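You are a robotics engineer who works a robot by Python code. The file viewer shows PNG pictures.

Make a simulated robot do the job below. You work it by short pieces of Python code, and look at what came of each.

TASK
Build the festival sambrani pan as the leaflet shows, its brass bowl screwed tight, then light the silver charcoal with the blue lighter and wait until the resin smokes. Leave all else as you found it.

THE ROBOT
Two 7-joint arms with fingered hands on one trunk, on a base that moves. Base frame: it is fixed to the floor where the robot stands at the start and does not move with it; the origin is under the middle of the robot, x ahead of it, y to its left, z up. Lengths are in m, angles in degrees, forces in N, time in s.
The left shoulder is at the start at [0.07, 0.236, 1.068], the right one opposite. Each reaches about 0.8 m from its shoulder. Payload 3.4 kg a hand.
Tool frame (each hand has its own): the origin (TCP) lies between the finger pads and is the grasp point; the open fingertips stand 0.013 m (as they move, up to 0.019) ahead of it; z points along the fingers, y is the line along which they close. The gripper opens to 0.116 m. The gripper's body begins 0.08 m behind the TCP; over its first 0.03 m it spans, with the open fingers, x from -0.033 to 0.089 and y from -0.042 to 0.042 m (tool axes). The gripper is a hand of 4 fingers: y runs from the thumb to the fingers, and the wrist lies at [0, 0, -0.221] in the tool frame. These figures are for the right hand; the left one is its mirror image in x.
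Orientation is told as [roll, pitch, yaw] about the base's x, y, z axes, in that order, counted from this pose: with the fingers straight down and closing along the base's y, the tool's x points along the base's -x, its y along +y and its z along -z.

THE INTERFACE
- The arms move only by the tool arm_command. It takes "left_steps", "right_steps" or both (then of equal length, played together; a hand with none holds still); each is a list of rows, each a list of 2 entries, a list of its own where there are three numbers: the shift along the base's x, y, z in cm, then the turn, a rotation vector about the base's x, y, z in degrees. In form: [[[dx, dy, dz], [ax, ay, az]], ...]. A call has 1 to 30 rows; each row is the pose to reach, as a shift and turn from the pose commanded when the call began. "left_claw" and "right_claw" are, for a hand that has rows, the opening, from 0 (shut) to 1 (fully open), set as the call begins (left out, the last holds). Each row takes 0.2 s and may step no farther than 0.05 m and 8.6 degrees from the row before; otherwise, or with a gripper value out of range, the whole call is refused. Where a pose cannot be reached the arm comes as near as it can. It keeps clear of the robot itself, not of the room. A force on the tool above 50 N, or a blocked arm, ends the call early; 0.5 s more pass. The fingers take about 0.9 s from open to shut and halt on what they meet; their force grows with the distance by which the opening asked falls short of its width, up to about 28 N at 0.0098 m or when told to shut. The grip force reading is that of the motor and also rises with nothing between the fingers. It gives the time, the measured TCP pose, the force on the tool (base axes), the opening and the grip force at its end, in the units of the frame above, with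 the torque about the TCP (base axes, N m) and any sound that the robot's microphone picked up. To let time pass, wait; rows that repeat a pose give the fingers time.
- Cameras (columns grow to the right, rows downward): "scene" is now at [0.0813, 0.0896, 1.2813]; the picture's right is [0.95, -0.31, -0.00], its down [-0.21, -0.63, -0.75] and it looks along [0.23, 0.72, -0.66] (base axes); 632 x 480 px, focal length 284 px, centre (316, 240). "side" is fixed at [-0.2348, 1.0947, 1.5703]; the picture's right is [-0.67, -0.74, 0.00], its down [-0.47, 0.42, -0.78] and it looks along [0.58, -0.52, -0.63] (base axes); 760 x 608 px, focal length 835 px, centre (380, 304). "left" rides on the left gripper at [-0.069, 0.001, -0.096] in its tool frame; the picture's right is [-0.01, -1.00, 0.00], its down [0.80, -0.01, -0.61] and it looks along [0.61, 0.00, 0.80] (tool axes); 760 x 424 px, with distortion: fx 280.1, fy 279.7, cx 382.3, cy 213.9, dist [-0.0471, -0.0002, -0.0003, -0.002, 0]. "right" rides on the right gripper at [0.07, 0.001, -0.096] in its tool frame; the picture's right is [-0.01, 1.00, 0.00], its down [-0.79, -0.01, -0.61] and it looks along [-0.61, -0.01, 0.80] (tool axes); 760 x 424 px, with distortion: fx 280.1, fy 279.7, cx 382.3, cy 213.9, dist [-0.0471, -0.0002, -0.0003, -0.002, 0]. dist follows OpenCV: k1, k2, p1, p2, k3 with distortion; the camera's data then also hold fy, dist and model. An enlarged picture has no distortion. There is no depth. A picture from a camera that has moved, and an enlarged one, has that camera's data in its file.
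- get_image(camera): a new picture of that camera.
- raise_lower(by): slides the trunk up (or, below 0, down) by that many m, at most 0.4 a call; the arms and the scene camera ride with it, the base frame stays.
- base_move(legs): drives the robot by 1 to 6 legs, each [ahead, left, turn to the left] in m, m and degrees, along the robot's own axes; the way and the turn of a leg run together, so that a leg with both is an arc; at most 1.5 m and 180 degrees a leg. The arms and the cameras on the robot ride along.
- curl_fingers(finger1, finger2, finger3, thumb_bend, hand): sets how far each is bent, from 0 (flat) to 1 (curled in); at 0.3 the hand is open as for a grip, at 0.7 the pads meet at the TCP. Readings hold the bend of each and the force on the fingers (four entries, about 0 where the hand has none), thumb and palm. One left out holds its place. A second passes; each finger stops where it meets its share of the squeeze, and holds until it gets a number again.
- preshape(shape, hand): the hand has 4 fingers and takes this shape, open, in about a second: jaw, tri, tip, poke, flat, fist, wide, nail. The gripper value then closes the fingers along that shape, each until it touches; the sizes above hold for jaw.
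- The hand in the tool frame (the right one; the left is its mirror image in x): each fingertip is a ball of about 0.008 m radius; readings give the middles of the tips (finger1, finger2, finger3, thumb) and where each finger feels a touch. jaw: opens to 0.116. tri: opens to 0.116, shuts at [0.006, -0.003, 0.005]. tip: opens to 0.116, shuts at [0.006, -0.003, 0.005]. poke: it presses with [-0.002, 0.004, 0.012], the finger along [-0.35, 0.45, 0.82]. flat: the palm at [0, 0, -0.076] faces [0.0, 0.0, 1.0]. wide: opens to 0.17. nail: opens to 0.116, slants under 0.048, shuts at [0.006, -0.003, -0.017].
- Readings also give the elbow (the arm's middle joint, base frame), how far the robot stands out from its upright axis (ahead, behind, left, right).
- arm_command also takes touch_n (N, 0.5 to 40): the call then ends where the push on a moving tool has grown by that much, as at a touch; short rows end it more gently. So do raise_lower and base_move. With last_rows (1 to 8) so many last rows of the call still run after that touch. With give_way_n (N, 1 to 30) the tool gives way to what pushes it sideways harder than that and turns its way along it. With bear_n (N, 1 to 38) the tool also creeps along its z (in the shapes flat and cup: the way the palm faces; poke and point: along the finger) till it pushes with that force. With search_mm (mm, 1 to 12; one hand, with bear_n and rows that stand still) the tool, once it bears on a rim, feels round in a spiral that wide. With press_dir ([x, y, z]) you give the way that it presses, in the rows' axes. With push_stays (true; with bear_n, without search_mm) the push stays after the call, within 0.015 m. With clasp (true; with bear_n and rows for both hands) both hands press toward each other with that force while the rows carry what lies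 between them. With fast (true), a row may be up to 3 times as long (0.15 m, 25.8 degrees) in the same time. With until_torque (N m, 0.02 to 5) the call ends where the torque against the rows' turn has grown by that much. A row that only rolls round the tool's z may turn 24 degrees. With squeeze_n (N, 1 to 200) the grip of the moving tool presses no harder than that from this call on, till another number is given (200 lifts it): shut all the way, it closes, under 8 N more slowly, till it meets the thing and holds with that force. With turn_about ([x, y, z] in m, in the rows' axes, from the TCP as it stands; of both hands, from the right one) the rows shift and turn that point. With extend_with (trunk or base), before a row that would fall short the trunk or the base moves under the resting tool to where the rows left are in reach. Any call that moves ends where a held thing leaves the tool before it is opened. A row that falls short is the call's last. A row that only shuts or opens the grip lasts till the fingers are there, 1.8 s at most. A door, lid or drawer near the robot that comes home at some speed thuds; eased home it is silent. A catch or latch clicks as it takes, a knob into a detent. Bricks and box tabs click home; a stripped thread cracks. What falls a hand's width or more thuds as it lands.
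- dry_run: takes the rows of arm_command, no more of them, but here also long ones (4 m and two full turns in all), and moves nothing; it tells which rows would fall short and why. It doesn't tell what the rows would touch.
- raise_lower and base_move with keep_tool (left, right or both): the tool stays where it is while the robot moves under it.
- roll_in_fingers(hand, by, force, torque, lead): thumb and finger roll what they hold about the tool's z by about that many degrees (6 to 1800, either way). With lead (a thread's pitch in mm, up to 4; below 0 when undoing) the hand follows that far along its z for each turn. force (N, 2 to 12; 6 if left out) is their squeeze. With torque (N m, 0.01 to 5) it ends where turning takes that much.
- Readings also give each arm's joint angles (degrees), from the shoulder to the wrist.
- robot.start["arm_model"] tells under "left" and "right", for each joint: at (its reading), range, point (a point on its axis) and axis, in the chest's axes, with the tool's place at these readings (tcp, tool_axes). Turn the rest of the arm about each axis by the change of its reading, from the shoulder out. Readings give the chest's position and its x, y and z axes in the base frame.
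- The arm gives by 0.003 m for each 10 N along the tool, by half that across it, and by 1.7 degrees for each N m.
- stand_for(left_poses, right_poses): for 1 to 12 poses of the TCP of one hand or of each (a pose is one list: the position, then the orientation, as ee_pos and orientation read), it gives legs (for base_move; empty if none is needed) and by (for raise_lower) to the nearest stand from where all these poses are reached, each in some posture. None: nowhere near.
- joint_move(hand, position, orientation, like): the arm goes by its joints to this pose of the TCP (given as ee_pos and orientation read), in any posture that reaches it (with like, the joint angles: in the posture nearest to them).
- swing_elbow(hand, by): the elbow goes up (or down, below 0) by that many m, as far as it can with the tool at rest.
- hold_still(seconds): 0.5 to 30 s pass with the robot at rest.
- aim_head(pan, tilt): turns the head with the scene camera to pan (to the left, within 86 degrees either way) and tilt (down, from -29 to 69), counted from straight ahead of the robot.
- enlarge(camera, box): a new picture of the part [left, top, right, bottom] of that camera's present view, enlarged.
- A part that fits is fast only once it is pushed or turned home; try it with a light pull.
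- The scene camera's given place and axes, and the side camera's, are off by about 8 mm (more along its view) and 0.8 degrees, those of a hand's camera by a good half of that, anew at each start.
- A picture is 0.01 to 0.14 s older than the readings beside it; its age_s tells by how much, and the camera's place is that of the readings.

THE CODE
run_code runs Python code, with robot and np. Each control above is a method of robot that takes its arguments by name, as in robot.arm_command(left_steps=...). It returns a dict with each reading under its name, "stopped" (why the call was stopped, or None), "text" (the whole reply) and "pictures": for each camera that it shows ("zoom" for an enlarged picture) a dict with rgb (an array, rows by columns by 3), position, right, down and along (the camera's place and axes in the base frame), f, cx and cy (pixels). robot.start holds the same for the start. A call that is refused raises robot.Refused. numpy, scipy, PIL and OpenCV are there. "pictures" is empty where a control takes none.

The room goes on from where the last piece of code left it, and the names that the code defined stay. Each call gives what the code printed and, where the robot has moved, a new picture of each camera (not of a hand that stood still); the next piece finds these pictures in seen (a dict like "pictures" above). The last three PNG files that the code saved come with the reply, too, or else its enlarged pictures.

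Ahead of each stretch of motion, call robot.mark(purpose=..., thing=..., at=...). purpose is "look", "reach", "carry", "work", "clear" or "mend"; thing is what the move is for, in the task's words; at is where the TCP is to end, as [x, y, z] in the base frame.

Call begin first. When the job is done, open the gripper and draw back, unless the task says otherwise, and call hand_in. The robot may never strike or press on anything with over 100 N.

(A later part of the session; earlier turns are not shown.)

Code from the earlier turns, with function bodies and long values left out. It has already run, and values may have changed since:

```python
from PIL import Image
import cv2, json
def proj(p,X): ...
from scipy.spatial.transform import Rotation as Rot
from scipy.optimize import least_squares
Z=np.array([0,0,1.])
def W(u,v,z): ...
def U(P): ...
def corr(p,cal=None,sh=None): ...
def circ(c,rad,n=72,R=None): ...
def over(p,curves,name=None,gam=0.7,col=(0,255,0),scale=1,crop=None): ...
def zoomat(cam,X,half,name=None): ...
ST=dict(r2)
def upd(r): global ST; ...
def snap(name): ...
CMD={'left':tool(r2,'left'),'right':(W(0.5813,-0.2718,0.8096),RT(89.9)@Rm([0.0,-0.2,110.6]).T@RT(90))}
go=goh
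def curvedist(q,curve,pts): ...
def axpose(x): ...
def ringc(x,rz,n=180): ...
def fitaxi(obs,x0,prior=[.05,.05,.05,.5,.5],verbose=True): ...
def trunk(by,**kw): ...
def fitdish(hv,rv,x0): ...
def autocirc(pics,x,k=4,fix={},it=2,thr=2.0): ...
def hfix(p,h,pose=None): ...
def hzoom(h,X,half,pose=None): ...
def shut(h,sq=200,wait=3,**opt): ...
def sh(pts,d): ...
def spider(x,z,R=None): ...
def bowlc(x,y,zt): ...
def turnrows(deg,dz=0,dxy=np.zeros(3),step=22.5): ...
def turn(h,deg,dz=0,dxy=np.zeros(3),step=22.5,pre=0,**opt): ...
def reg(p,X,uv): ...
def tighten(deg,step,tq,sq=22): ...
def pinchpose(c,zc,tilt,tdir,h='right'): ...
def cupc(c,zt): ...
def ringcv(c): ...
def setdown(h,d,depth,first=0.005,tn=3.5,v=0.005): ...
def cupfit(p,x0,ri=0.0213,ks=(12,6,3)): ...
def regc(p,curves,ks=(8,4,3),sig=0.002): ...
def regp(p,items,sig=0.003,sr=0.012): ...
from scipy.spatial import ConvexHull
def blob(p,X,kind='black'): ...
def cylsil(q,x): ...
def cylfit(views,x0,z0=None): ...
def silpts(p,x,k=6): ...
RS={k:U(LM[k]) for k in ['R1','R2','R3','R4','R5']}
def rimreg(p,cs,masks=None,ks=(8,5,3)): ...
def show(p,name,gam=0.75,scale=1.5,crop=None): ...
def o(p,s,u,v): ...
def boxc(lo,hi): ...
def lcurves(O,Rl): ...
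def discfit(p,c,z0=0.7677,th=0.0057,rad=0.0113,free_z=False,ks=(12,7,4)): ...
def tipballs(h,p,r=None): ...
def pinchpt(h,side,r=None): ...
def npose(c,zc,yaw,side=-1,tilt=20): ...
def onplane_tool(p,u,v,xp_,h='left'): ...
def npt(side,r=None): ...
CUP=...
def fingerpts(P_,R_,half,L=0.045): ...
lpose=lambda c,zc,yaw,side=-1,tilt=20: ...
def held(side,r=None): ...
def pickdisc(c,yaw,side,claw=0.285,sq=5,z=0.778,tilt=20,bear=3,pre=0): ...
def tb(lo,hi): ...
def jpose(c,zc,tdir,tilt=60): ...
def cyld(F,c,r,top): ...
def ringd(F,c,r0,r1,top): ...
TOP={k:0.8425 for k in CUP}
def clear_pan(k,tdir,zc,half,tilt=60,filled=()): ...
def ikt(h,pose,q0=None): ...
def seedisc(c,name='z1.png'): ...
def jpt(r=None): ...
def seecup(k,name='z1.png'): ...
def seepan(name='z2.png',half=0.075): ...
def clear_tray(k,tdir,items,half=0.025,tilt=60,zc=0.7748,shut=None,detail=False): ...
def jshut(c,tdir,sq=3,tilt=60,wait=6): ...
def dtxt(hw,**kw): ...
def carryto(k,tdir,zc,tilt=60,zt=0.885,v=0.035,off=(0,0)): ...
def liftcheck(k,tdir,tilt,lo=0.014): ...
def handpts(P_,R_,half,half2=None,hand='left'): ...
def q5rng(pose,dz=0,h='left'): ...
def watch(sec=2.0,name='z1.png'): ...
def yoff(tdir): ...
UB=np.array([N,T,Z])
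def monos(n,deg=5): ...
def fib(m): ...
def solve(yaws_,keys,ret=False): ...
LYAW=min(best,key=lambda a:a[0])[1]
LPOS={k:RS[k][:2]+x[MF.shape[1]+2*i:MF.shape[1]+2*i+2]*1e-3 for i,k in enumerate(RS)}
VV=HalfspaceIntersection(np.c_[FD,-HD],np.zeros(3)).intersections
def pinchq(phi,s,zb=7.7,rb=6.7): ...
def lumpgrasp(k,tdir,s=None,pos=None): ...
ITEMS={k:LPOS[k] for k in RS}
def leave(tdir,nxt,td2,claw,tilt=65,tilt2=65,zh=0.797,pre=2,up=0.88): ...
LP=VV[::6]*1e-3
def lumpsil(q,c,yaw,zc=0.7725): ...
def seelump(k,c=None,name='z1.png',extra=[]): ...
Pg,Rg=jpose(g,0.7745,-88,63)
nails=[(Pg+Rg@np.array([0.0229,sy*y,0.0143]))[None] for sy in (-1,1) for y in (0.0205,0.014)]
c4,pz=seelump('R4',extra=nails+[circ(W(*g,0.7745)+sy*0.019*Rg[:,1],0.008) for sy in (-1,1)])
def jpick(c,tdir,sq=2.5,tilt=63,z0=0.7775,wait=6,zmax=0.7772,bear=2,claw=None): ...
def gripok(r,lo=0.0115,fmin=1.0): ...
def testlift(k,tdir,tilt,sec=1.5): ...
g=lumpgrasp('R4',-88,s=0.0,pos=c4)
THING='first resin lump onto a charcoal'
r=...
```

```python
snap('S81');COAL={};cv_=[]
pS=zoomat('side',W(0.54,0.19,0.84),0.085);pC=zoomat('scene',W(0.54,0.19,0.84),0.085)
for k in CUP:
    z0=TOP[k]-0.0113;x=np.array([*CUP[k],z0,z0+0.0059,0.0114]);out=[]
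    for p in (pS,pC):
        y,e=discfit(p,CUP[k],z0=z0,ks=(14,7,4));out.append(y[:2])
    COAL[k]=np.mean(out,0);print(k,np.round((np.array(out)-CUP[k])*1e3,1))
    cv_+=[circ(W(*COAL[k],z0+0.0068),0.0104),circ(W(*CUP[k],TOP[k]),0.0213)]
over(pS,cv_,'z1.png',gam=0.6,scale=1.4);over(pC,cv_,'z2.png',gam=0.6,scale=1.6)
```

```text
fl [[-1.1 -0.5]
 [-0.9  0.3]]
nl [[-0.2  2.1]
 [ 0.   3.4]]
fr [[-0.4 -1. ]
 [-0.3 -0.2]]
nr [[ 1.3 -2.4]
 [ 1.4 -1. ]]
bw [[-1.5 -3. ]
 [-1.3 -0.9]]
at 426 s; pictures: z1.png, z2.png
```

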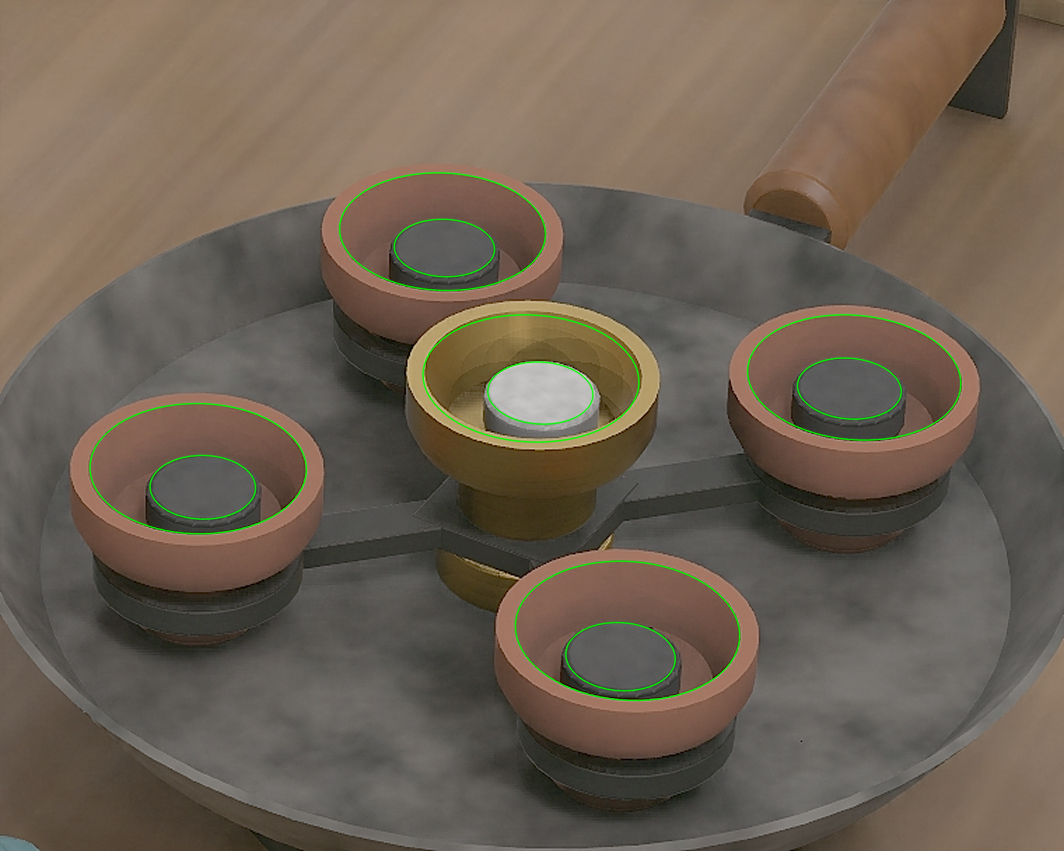

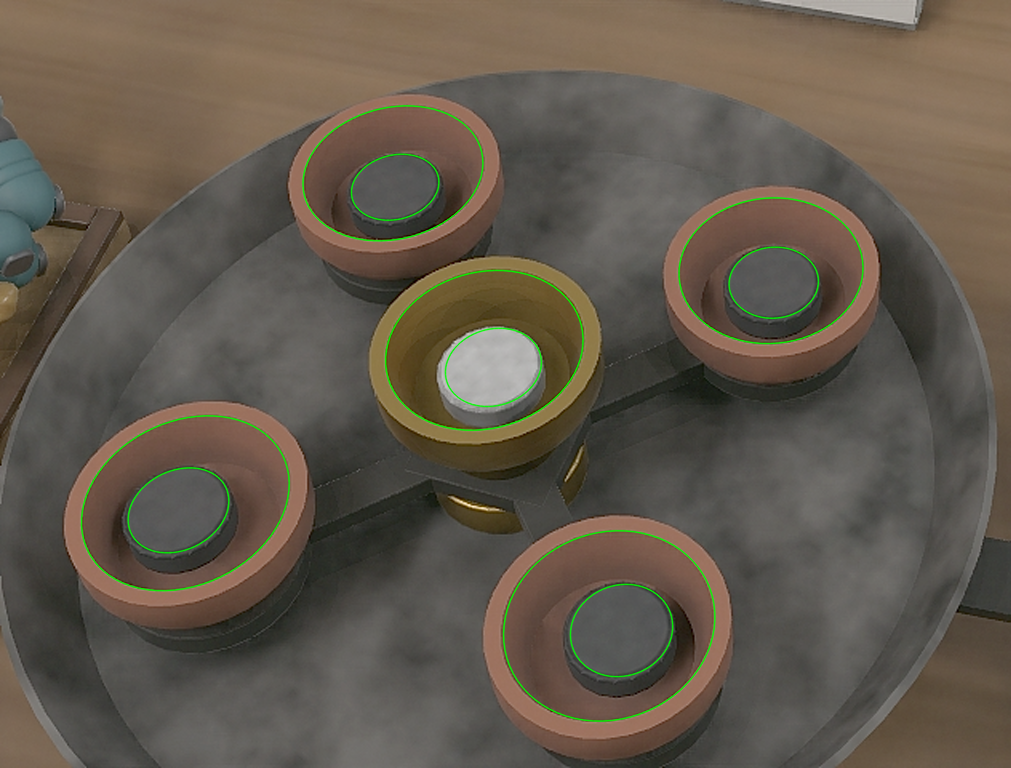

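```python
r=carryto('nr',-120,0.857,tilt=61,off=COAL['nr']-CUP['nr']+yoff(-120),v=0.035)
```

```text
t 428.5 stopped: None base [0.1301, 0.0803, 20.7] chest z 1.0362
  left U [0.4868 0.143  0.8755] rpy [0.2, -61.2, -99.4] F [0.4, 0.8, 0.3] Tq [0.02, 0.02, 0.02] w 0.0 gf 1.9 ff [0.1, 2.5, 2.4, 0.1, 0.0, 0.0] q [74.7, 67.1, -82.0, 113.0, 143.0, -74.4, 4.6]
  >> ["left joints allow a turn about the tool's z of: [190.0, -180.0]"]
   off mm [-0.1  0.5 -0.3] deg [-0.2  0.   0.3] tips [[-0.0186, 0.0077, 0.0055], [0.0187, 0.0133, 0.0054], [0.0196, -0.0126, 0.0053], [-0.0188, -0.0049, 0.0034]] touch [None, [0.0198, 0.0077, 0.007], [0.0211, -0.0059, 0.0046], None]
at 429 s; pictures: scene, left, side
```

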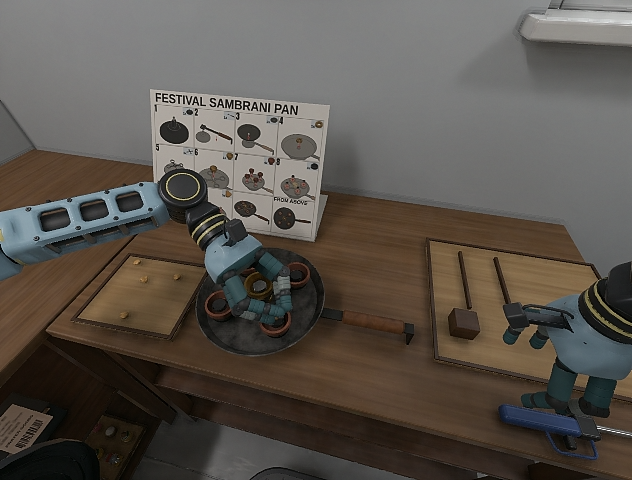

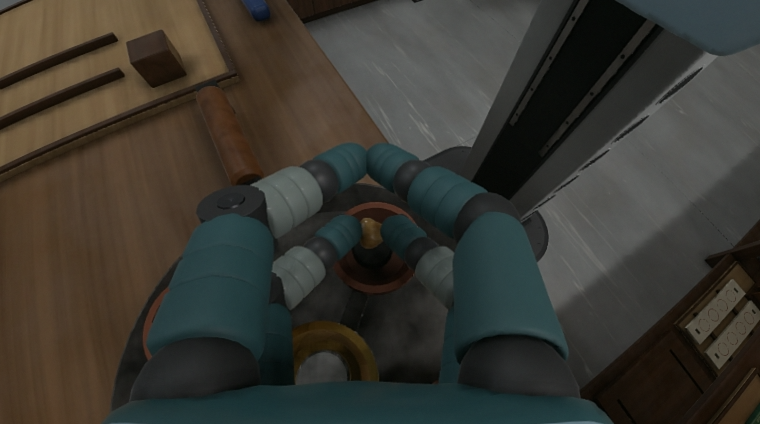

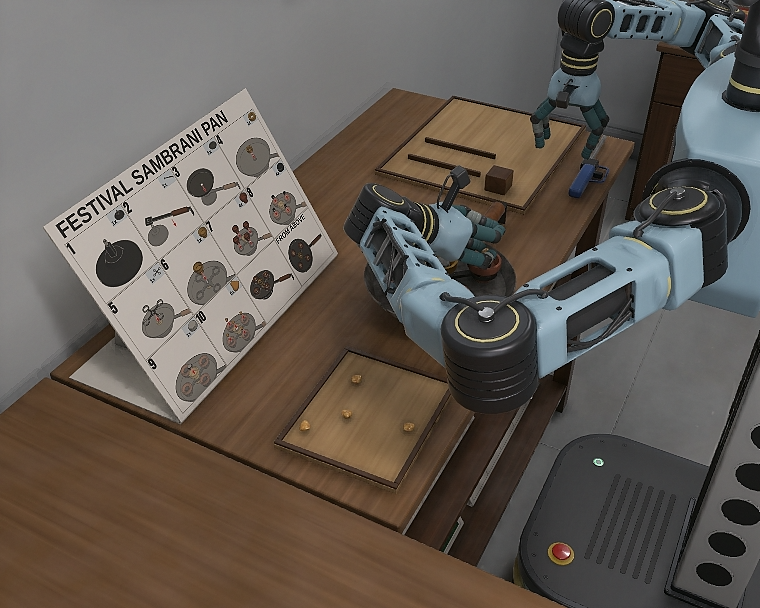

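```python
snap('S82')
def seeplace(k,name='z1.png'):
    pz=hzoom('left',W(*COAL[k],TOP[k]),0.03);z0=TOP[k]-0.0113
    P_,R_=CMD['left'];pp=U(P_+R_@np.array([0.019,0,0.0045]))
    cv_=[circ(W(*CUP[k],TOP[k]),0.0213),circ(W(*CUP[k],TOP[k]),0.0249),circ(W(*COAL[k],z0+0.0068),0.0104),circ(W(*COAL[k],z0+0.001),0.0114),W(*COAL[k],pp[2]-0.0018)[None]]
    over(pz,cv_,name,gam=0.55,scale=1.5);print('pinch',pp,'scale px/mm',round(1.5*corr(pz)['f']/((W(*COAL[k],TOP[k])-pz['position'])@pz['along'])*1e-3,1));return pz
pz=seeplace('nr')
```

```text
pinch [0.4895 0.1471 0.857 ] scale px/mm 10.4
at 429 s; pictures: z1.png
```

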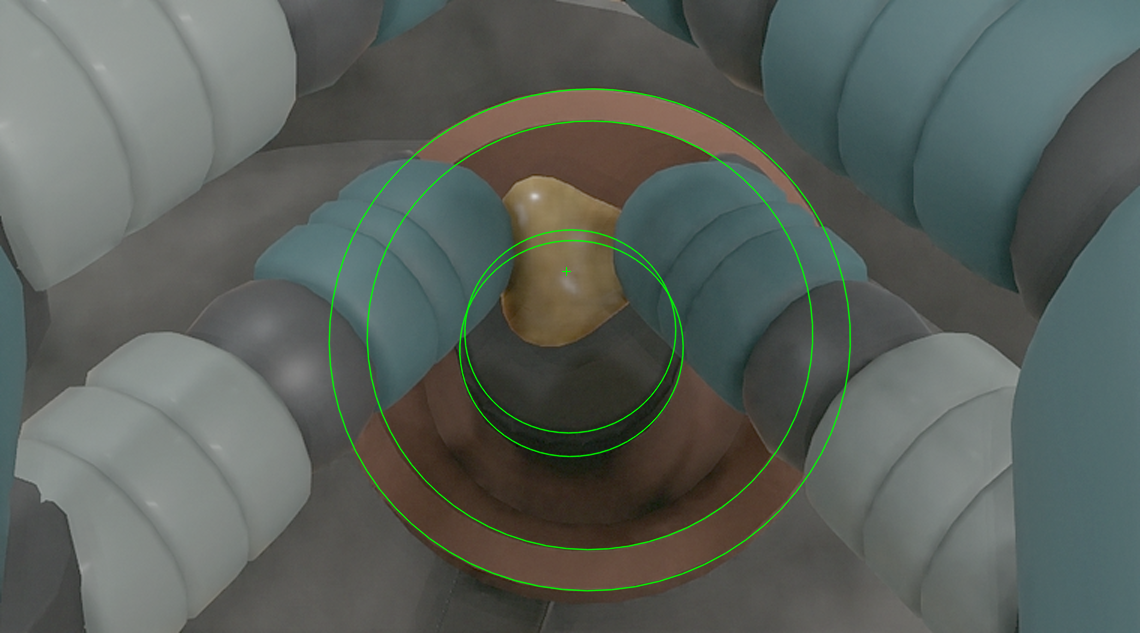

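```python
def lower(tdir,tilt,zc,d=(0,0)):
    P_,R_=CMD['left'];c=U(P_+R_@np.array([0.019,0,0.0045]))[:2]+np.array(d)
    return go({'left':[jpose(c,zc,tdir,tilt)]},v=0.004,ramp=(1,1.5))
dirv=lambda a:np.array([np.cos(np.radians(a)),np.sin(np.radians(a))])
del ITEMS['R4']
print([ (t,clear_tray('R2',t,ITEMS,half=0.019,tilt=63,zc=0.7745,detail=True)) for t in (-105,-98,-92)])
print(dtxt({'left':[jpose(CUP['nr'],0.88,-120,61),jpose(LPOS['R2'],0.86,-98,63),jpose(LPOS['R2'],0.773,-98,63)]},blend=0.018))
r=lower(-120,61,0.8512,-0.001*dirv(-120))
THING='second resin lump'
r=leave(-120,LPOS['R2'],-98,0.15,tilt=61,tilt2=63,pre=3)
```

```text
[(-105, {}), (-98, {'R1': np.float64(6.5)}), (-92, {'R1': np.float64(3.7)})]
(13, 'every row is in reach')
t 429.4 stopped: None base [0.1301, 0.0802, 20.7] chest z 1.0362
  left U [0.4882 0.1434 0.8694] rpy [0.2, -61.2, -99.4] F [0.3, -0.4, -0.1] Tq [0.0, 0.03, 0.0] w 0.0 gf 1.7 ff [0.0, 2.5, 2.5, 0.1, 0.0, 0.0] q [74.0, 67.0, -82.2, 112.6, 142.6, -74.2, 3.9]
  >> ["left joints allow a turn about the tool's z of: [180.0, -180.0]"]
   off mm [ 0.8 -0.  -0.6] deg [-0.2  0.   0.3] tips [[-0.0186, 0.0077, 0.0055], [0.0187, 0.0133, 0.0054], [0.0196, -0.0126, 0.0053], [-0.0188, -0.0049, 0.0034]] touch [None, [0.0198, 0.0071, 0.0072], [0.0217, -0.0057, 0.0052], None]
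t 433.6 stopped: None base [0.1301, 0.0803, 20.7] chest z 1.0386
  left U [0.5478 0.4533 0.8156] rpy [0.5, -62.9, -77.9] F [0.4, 0.4, -0.1] Tq [-0.03, 0.0, 0.01] w 0.017 gf 0.0 ff [0.0, 0.1, 0.0, 0.0, 0.0, 0.1] q [65.6, 75.3, -82.3, 56.7, 148.7, -105.3, -28.7]
  >> ["left joints allow a turn about the tool's z of: [140.0, -200.0]"]
   off mm [ 0.3 -0.8 -0.4] deg [ 0.1 -0.2  0.1] tips [[-0.0192, 0.0165, 0.0048], [0.0184, 0.0161, 0.0047], [0.0187, -0.0166, 0.0049], [-0.0189, -0.017, 0.004]] touch None
at 434 s; pictures: scene, left, side
```

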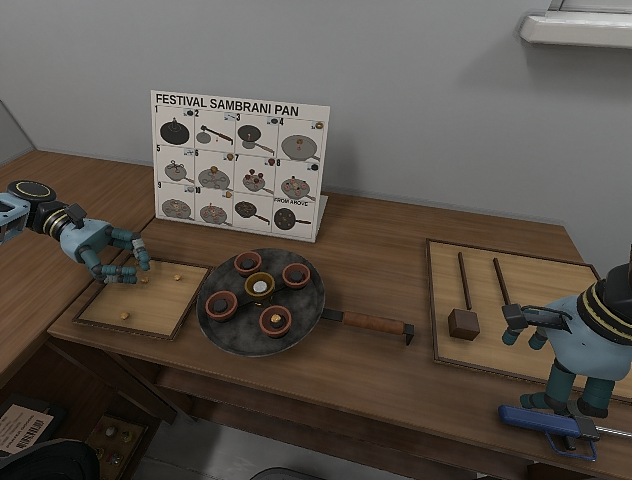

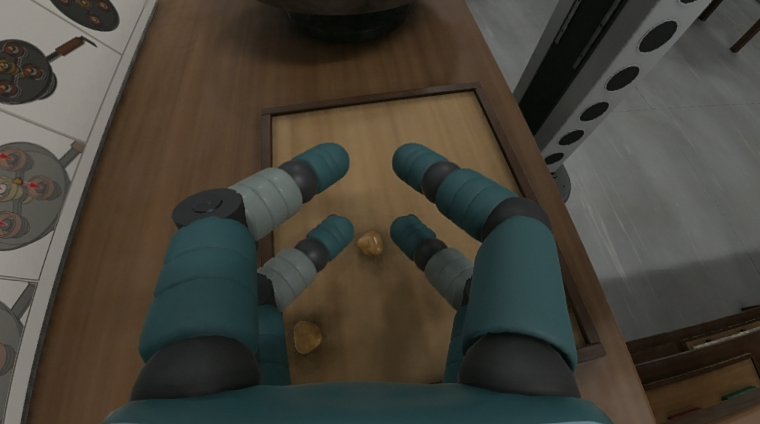

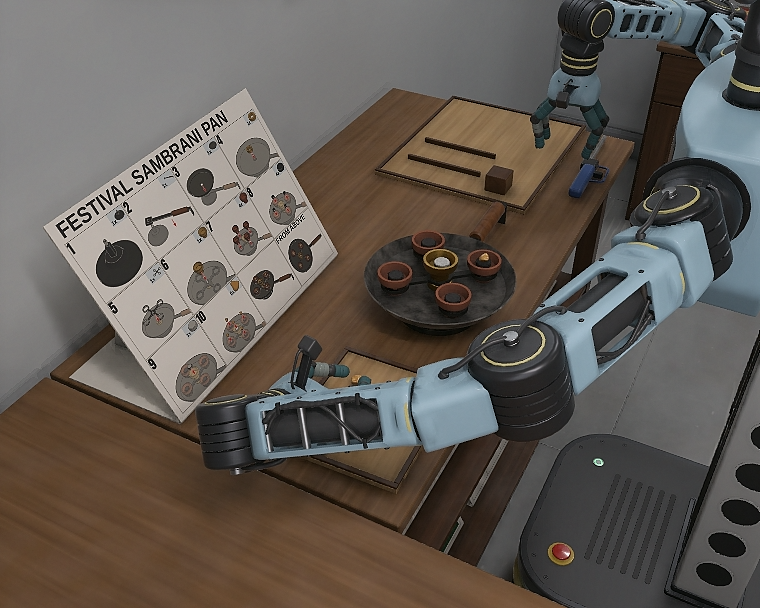

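```python
snap('S83');ps=seepan(half=0.095);c2,pz=seelump('R2');g=lumpgrasp('R2',-98,pos=c2)
```

```text
lump R2 [548.7 454.9 187.2] expected [0.5481 0.4586] 188.0 rms mm 0.22
R2 tdir -98 s(back) 1.0 needs [12.1  9.   8.2 27. ] by s [20, 18, 15, 13, 12, 19, 26]
at 434 s; pictures: z2.png, z1.png
```

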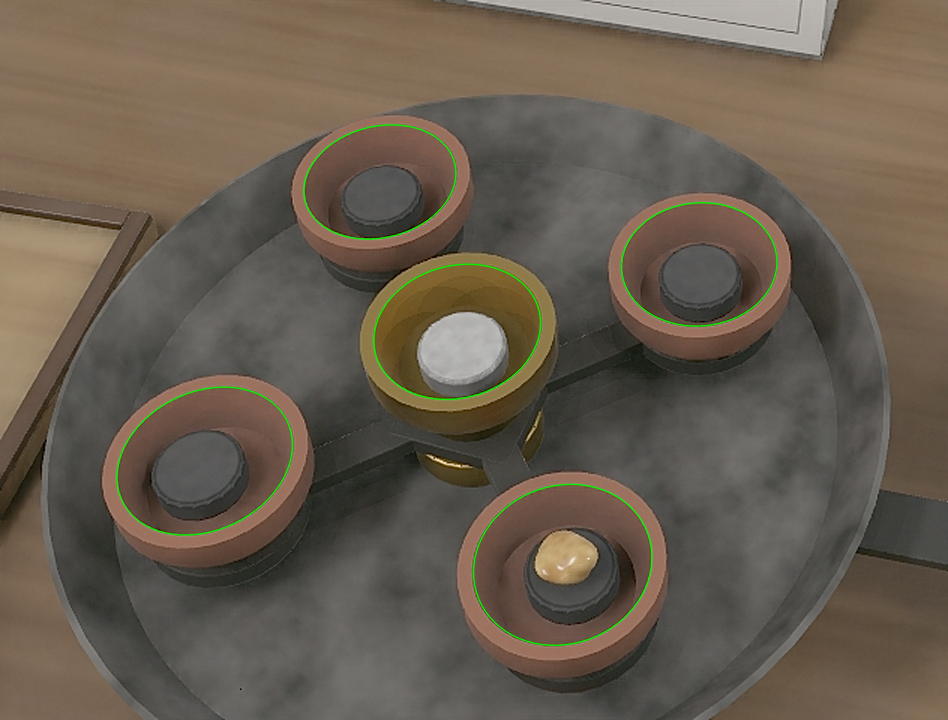

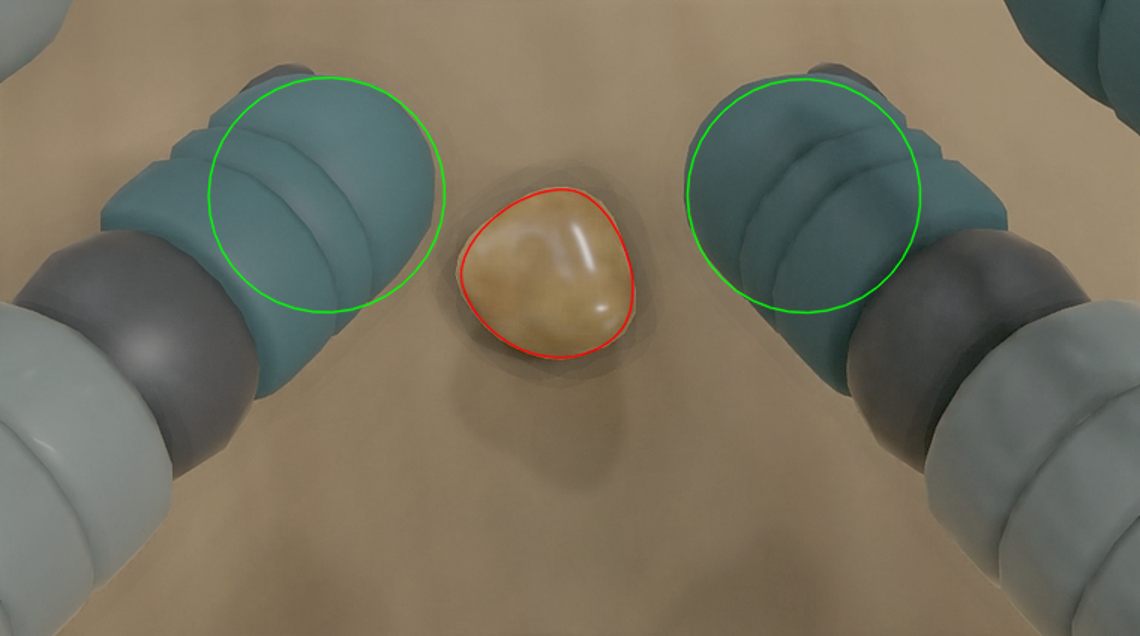

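```python
g=lumpgrasp('R2',-98,s=0.5,pos=c2)
r=jpick(g,-98,claw=0.19)
THING='second resin lump onto a charcoal'
if gripok(r): r=testlift('fl',-90,63,sec=1.0)
```

```text
R2 tdir -98 s(back) 0.5 needs [12.2  8.6  8.7 27. ] by s [20, 18, 15, 13, 12, 19, 26]
press at [0.5469 0.4562 0.7749] [-0.3, -0.3, 1.7] [0.1, 0.1, 2.1, 0.1, 0.1, 0.1] [None, None, [0.0236, -0.0204, 0.0136], None]
t 438.4 stopped: None base [0.1301, 0.0803, 20.7] chest z 1.0386
  left U [0.5463 0.4517 0.7943] rpy [0.5, -62.9, -77.9] F [0.0, 0.0, 2.0] Tq [0.03, 0.0, -0.03] w 0.0006 gf 3.0 ff [0.1, 4.4, 4.6, 0.0, 0.1, 0.1] q [63.1, 73.7, -82.6, 55.0, 148.8, -104.1, -31.1]
  >> ["left joints allow a turn about the tool's z of: [140.0, -210.0]"]
   tips [[-0.0191, 0.0053, 0.0047], [0.0193, 0.0105, 0.0052], [0.0195, -0.0127, 0.0046], [-0.019, -0.0069, 0.0045]] touch [None, [0.0198, 0.0059, 0.0065], [0.0206, -0.0072, 0.0068], None]
[0.5471 0.4563 0.7753]
grip ok True [4.4, 4.6] 0.0116 [[0.0198, 0.0059, 0.0065], [0.0206, -0.0072, 0.0068]]
grip ok True [3.4, 3.2] 0.0124 [[0.0201, 0.0056, 0.0072], [0.0216, -0.0076, 0.0062]]
after 1.0 s: gf 1.8 ff [0.0, 3.4, 3.2, 0.0, 0.0, 0.0] [[0.0185, 0.0122, 0.0064], [0.0194, -0.0126, 0.0055]] [[0.0201, 0.0062, 0.0071], [0.0208, -0.0069, 0.0059]]
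at 441 s; pictures: scene, left, side, z1.png
```

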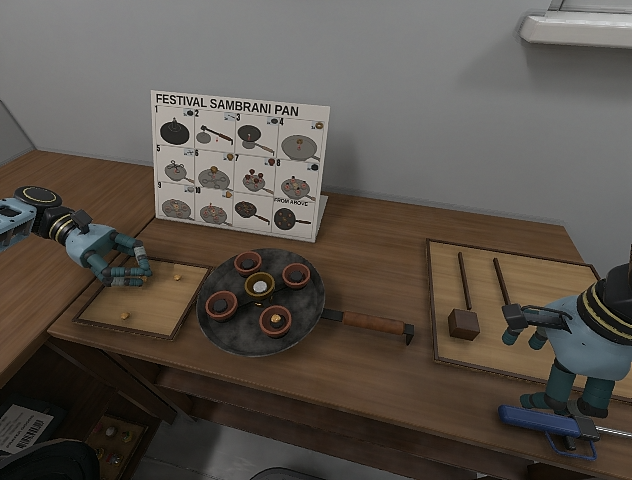

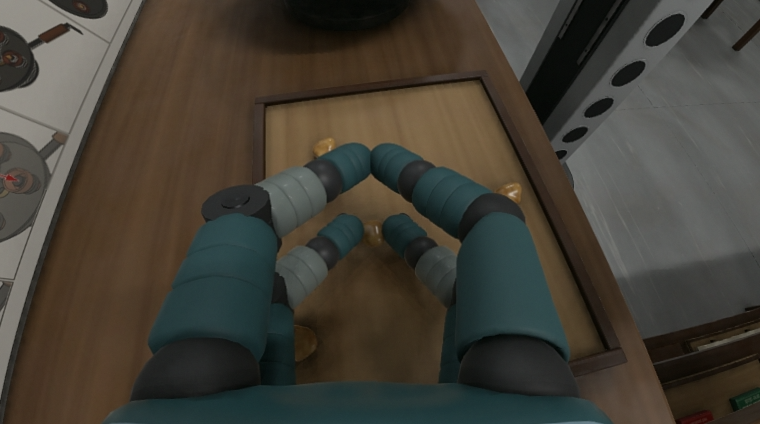

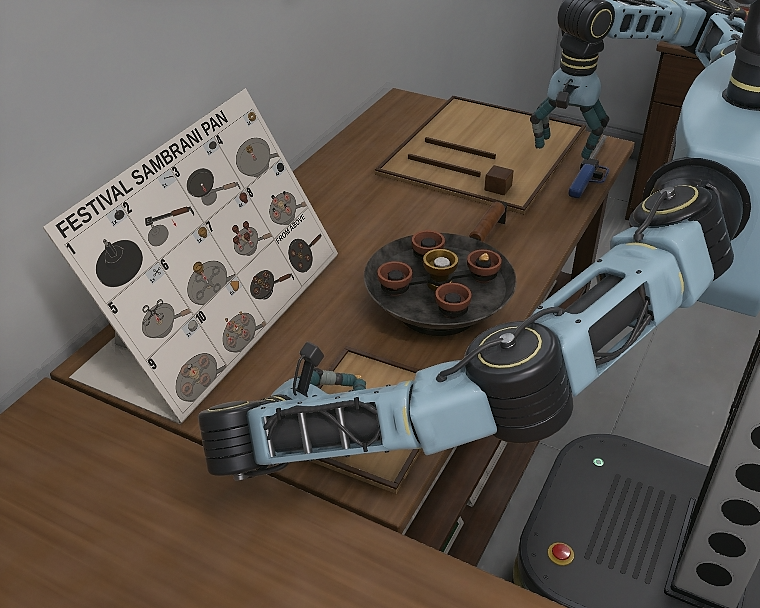

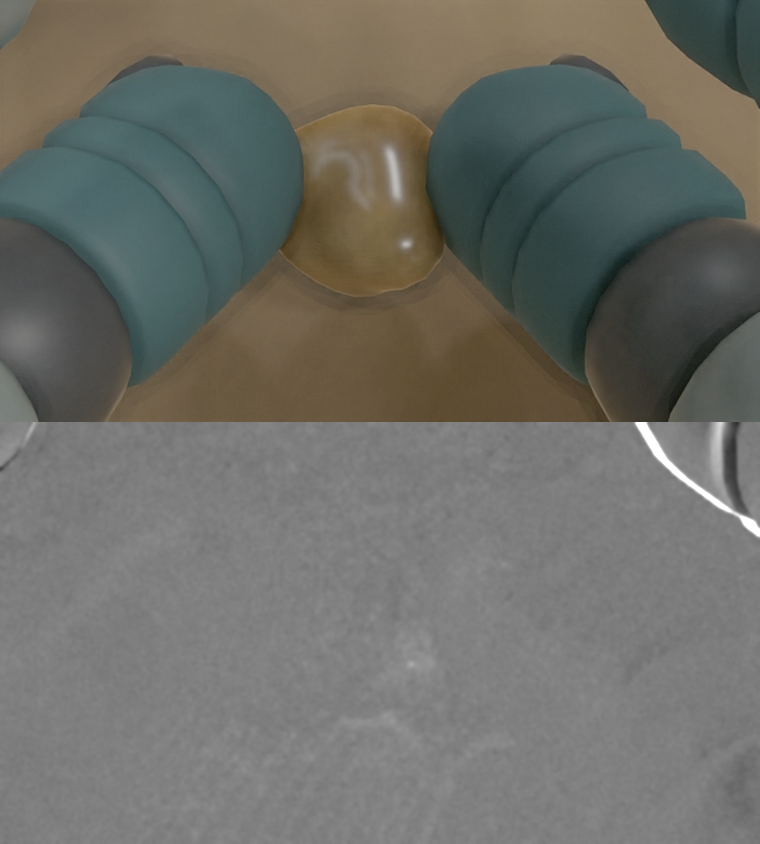

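```python
r=carryto('fl',-90,0.856,tilt=63,off=COAL['fl']-CUP['fl']+yoff(-90),v=0.035)
```

```text
t 443.8 stopped: None base [0.1301, 0.0803, 20.7] chest z 1.0386
  left U [0.5895 0.2325 0.8757] rpy [-0.2, -62.8, -69.6] F [0.4, 0.3, 0.2] Tq [0.0, 0.0, 0.0] w 0.0 gf 2.6 ff [0.0, 2.7, 2.7, 0.0, 0.1, 0.0] q [65.7, 77.2, -73.1, 102.0, 146.1, -66.1, 6.2]
  >> ["left joints allow a turn about the tool's z of: [180.0, -170.0]"]
   off mm [-0.9  0.3  0.7] deg [ 0.2  0.1 -0.2] tips [[-0.0191, 0.0076, 0.0051], [0.0189, 0.0116, 0.0049], [0.0185, -0.0127, 0.0057], [-0.0189, -0.0069, 0.0039]] touch [None, [0.0193, 0.0061, 0.0069], [0.0209, -0.0061, 0.0055], None]
at 444 s; pictures: scene, left, side
```

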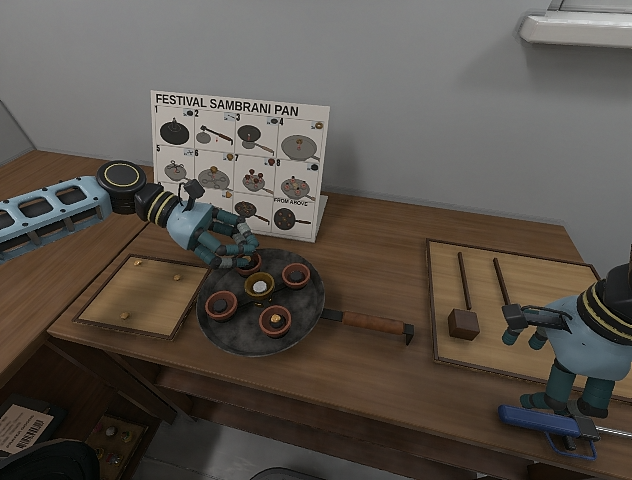

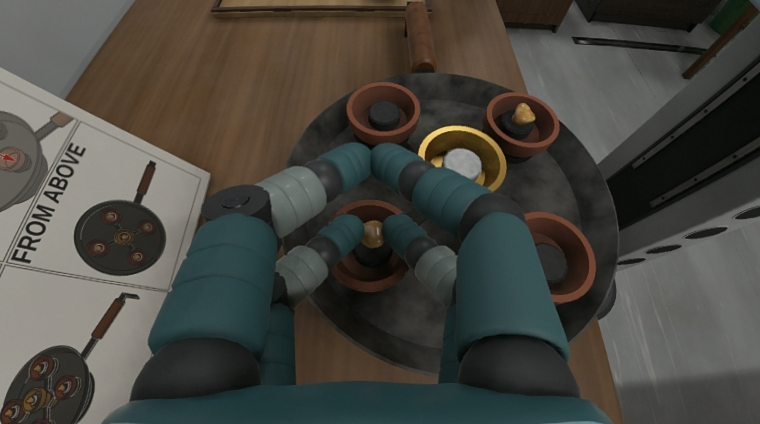

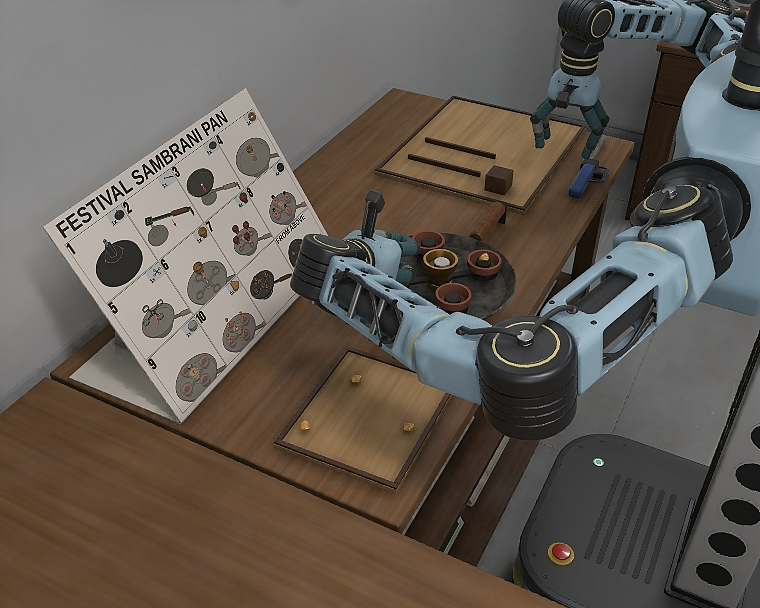

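```python
snap('S84');pz=seeplace('fl');del ITEMS['R2']
print([(t,clear_tray('R3',t,ITEMS,half=0.019,tilt=63,zc=0.7745,detail=True)) for t in (-30,-20)])
for t in (-30,-25): lumpgrasp('R3',t);print(dtxt({'left':[jpose(CUP['fl'],0.88,-90,63),jpose(LPOS['R3'],0.86,t,63),jpose(LPOS['R3'],0.773,t,63),jpose(LPOS['R3'],0.87,t,63),jpose(CUP['fr'],0.88,-52,63),jpose(CUP['fr'],0.85,-52,63)]},blend=0.005,v=0.05,w=8.5))
print([np.round(1e3*np.array(clear_pan('fr',t,0.851,0.017,63,filled=('fl','nr'))),1) for t in (-65,-58,-52,-45,-38)])
```

```text
pinch [0.5904 0.2368 0.856 ] scale px/mm 10.4
[(-30, {}), (-20, {})]
R3 tdir -30 s(back) 1.5 needs [14.3  9.6 -0.5 27.6] by s [26, 21, 17, 15, 14, 14, 15]
(19, 'every row is in reach')
R3 tdir -25 s(back) 1.0 needs [12.6  9.2  1.8 27.5] by s [25, 21, 17, 13, 12, 13, 15]
(20, 'every row is in reach')
[array([1.4, 9.5]), array([ 1.4, 12.9]), array([ 1.4, 16.1]), array([ 1.4, 14.1]), array([ 1.4, 10.9])]
at 444 s; pictures: scene, side, z1.png
```

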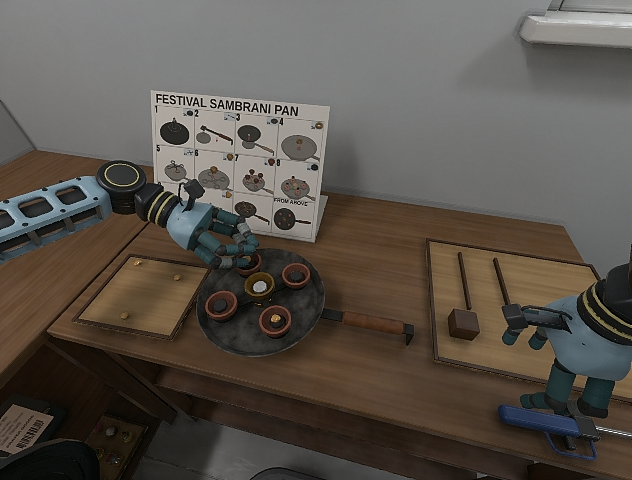

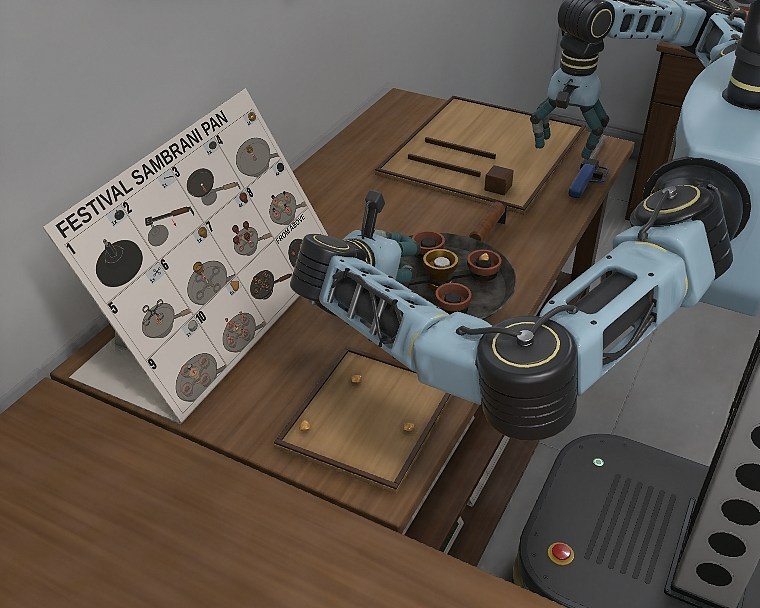

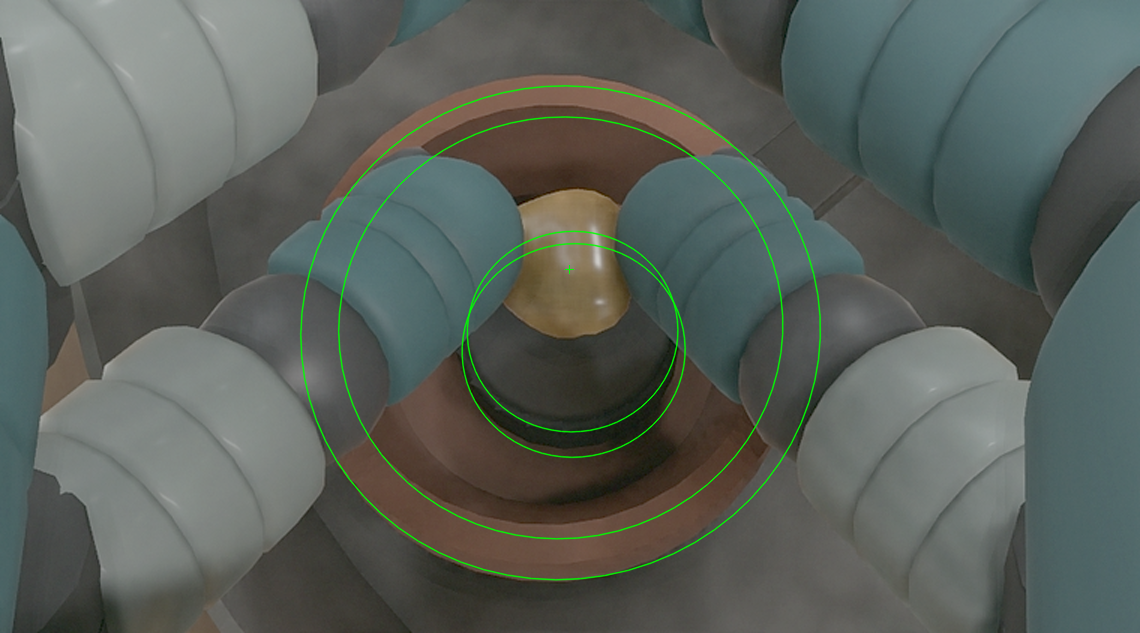

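```python
r=lower(-90,63,0.8505,0.0005*dirv(-90))
THING='third resin lump'
r=leave(-90,LPOS['R3'],-25,0.15,tilt=63,tilt2=63,pre=3)
```

```text
t 444.8 stopped: None base [0.1301, 0.0803, 20.7] chest z 1.0386
  left U [0.5902 0.2308 0.8701] rpy [-0.2, -62.8, -69.6] F [0.4, 0.2, -0.1] Tq [0.0, -0.02, -0.02] w 0.0 gf 2.4 ff [0.1, 2.7, 2.7, 0.0, 0.1, 0.0] q [65.1, 77.0, -73.3, 101.9, 146.0, -65.6, 5.5]
  >> ["left joints allow a turn about the tool's z of: [180.0, -170.0]"]
   off mm [-0.2 -0.9  0.6] deg [ 0.2  0.1 -0.2] tips [[-0.0191, 0.0076, 0.0051], [0.0189, 0.0116, 0.0049], [0.0185, -0.0127, 0.0057], [-0.0189, -0.0069, 0.0039]] touch [None, [0.0207, 0.0058, 0.0071], [0.0208, -0.0066, 0.0063], None]
t 449.3 stopped: None base [0.1301, 0.0802, 20.7] chest z 1.0365
  left U [0.5719 0.394  0.817 ] rpy [0.3, -62.8, -4.7] F [-0.8, -0.6, 1.0] Tq [0.03, -0.02, -0.01] w 0.0176 gf 0.0 ff [0.0, 0.0, 0.1, 0.1, 0.0, 0.0] q [79.3, 117.0, -107.4, 130.0, 141.6, -9.4, 19.8]
  >> ["left joints allow a turn about the tool's z of: [220.0, -170.0]"]
   off mm [-1.2  0.5  1. ] deg [0.2 0.1 0.1] tips [[-0.0189, 0.0169, 0.005], [0.0189, 0.017, 0.0046], [0.0191, -0.0173, 0.0049], [-0.019, -0.0164, 0.0049]] touch None
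at 449 s; pictures: scene, left, side
```

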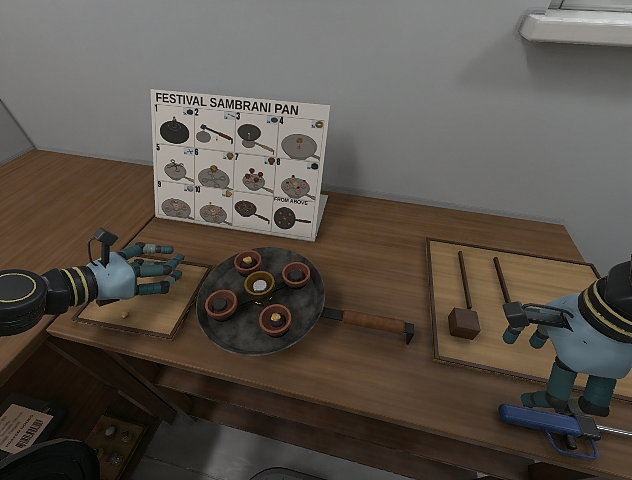

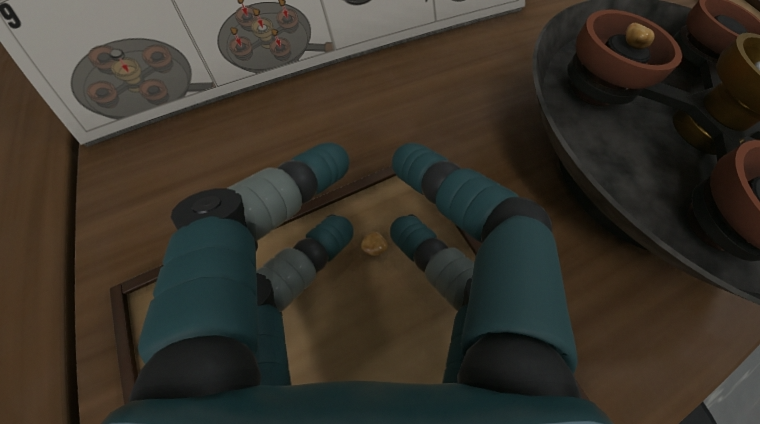

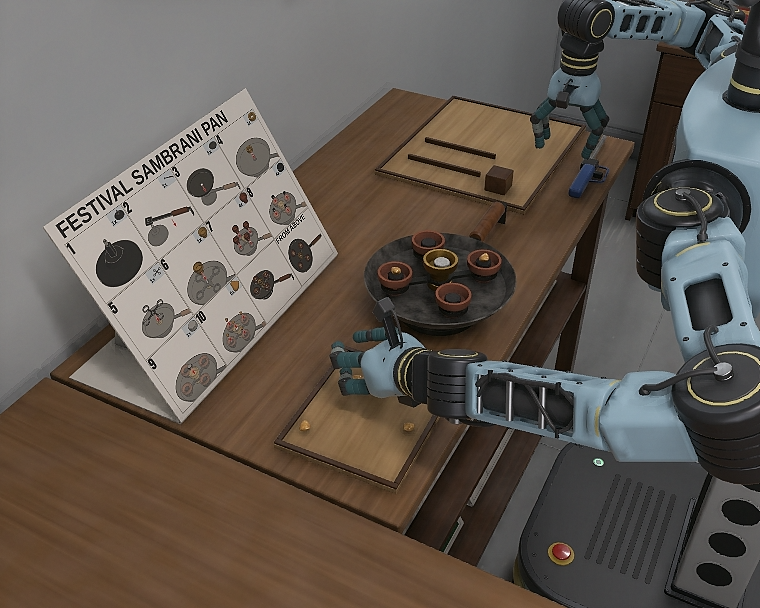

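```python
snap('S85');ps=seepan(half=0.095);c3,pz=seelump('R3');g=lumpgrasp('R3',-25,pos=c3)
```

```text
lump R3 [572.1 393.2 281.8] expected [0.569  0.3955] 282.0 rms mm 0.15
R3 tdir -25 s(back) 1.0 needs [12.6  9.2  1.8 27.5] by s [25, 21, 17, 13, 12, 13, 15]
at 449 s; pictures: z2.png, z1.png
```

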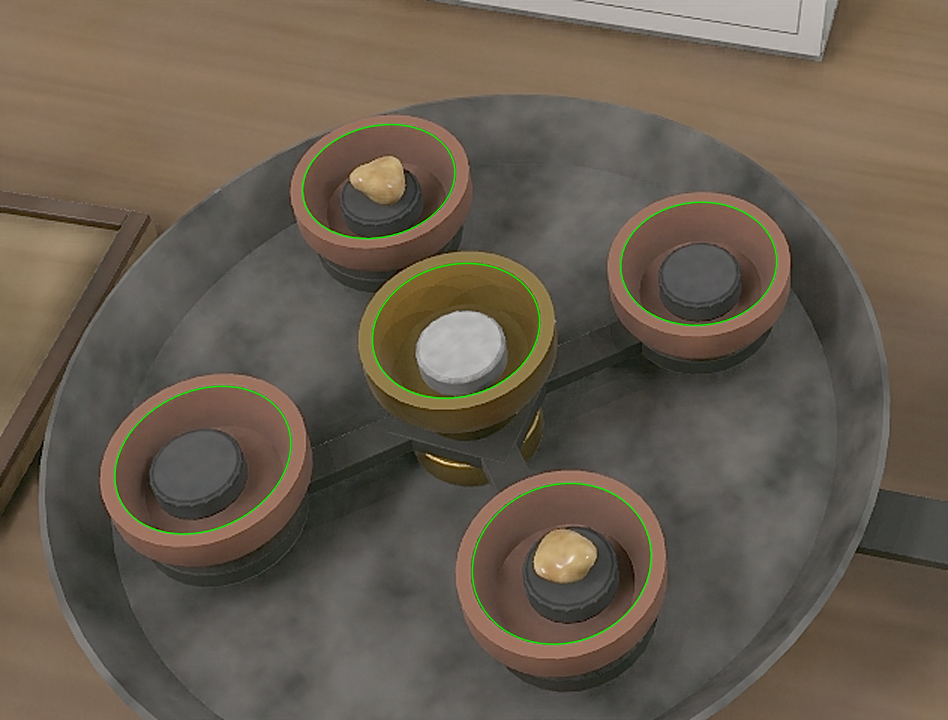

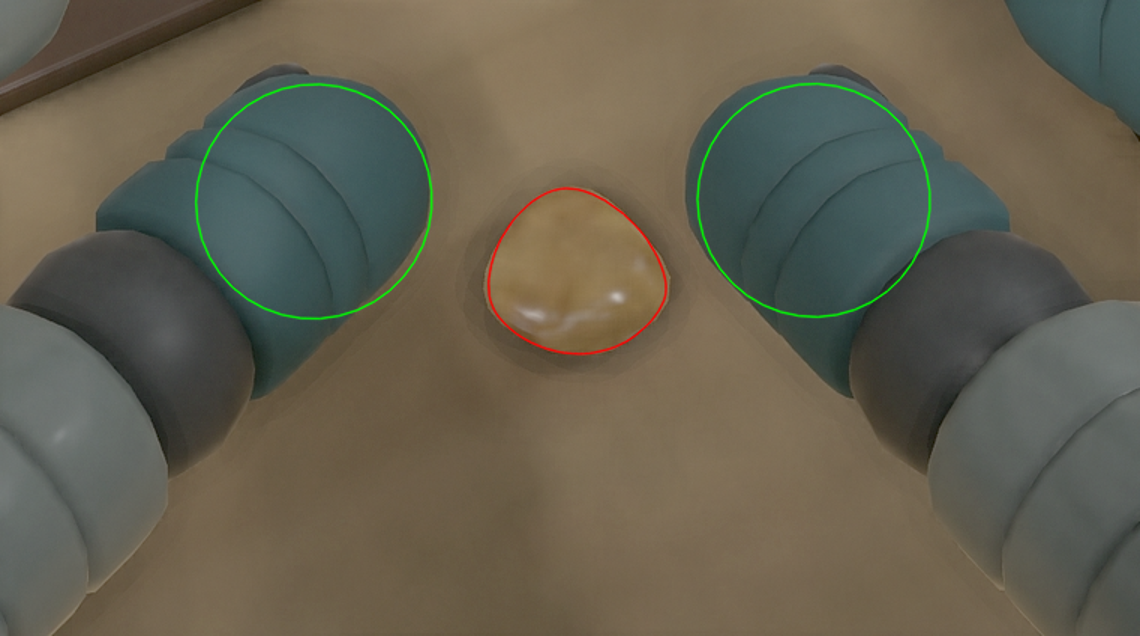

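```python
g=lumpgrasp('R3',-25,s=1.3,pos=c3)
r=jpick(g,-25,claw=0.19,zmax=0.7775)
THING='third resin lump onto a charcoal'
if gripok(r): r=testlift('fr',-52,63,sec=1.0)
```

```text
R3 tdir -25 s(back) 1.3 needs [12.7  9.   1.3 27.5] by s [25, 21, 17, 13, 12, 13, 15]
press at [0.5703 0.3936 0.7766] [-0.6, 0.1, 0.2] [0.0, 0.1, 0.0, 0.0, 0.0, 0.1] None
t 454.0 stopped: None base [0.1301, 0.0803, 20.7] chest z 1.0365
  left U [0.5742 0.3916 0.7956] rpy [0.3, -62.8, -4.8] F [0.0, 0.7, 2.0] Tq [0.0, 0.0, 0.01] w 0.0028 gf 2.0 ff [0.0, 3.7, 4.2, 0.0, 0.0, 0.0] q [85.2, 115.0, -115.8, 127.9, 142.2, -8.1, 15.9]
  >> ["left joints allow a turn about the tool's z of: [220.0, -170.0]"]
   tips [[-0.0191, 0.0074, 0.0037], [0.0181, 0.0115, 0.0051], [0.0182, -0.0126, 0.0044], [-0.0191, -0.0071, 0.0035]] touch [None, [0.0215, 0.0064, 0.0046], [0.0215, -0.0089, 0.009], None]
[0.57   0.3936 0.7766]
grip ok True [3.7, 4.2] 0.012 [[0.0215, 0.0064, 0.0046], [0.0215, -0.0089, 0.009]]
grip ok True [2.7, 2.8] 0.012 [[0.0205, 0.0057, 0.0053], [0.0202, -0.0071, 0.0075]]
after 1.0 s: gf 2.2 ff [0.1, 2.5, 2.5, 0.0, 0.1, 0.0] [[0.0181, 0.0115, 0.0051], [0.0187, -0.0125, 0.0064]] [[0.0207, 0.0055, 0.005], [0.0204, -0.0065, 0.0073]]
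at 456 s; pictures: scene, left, side, z1.png
```

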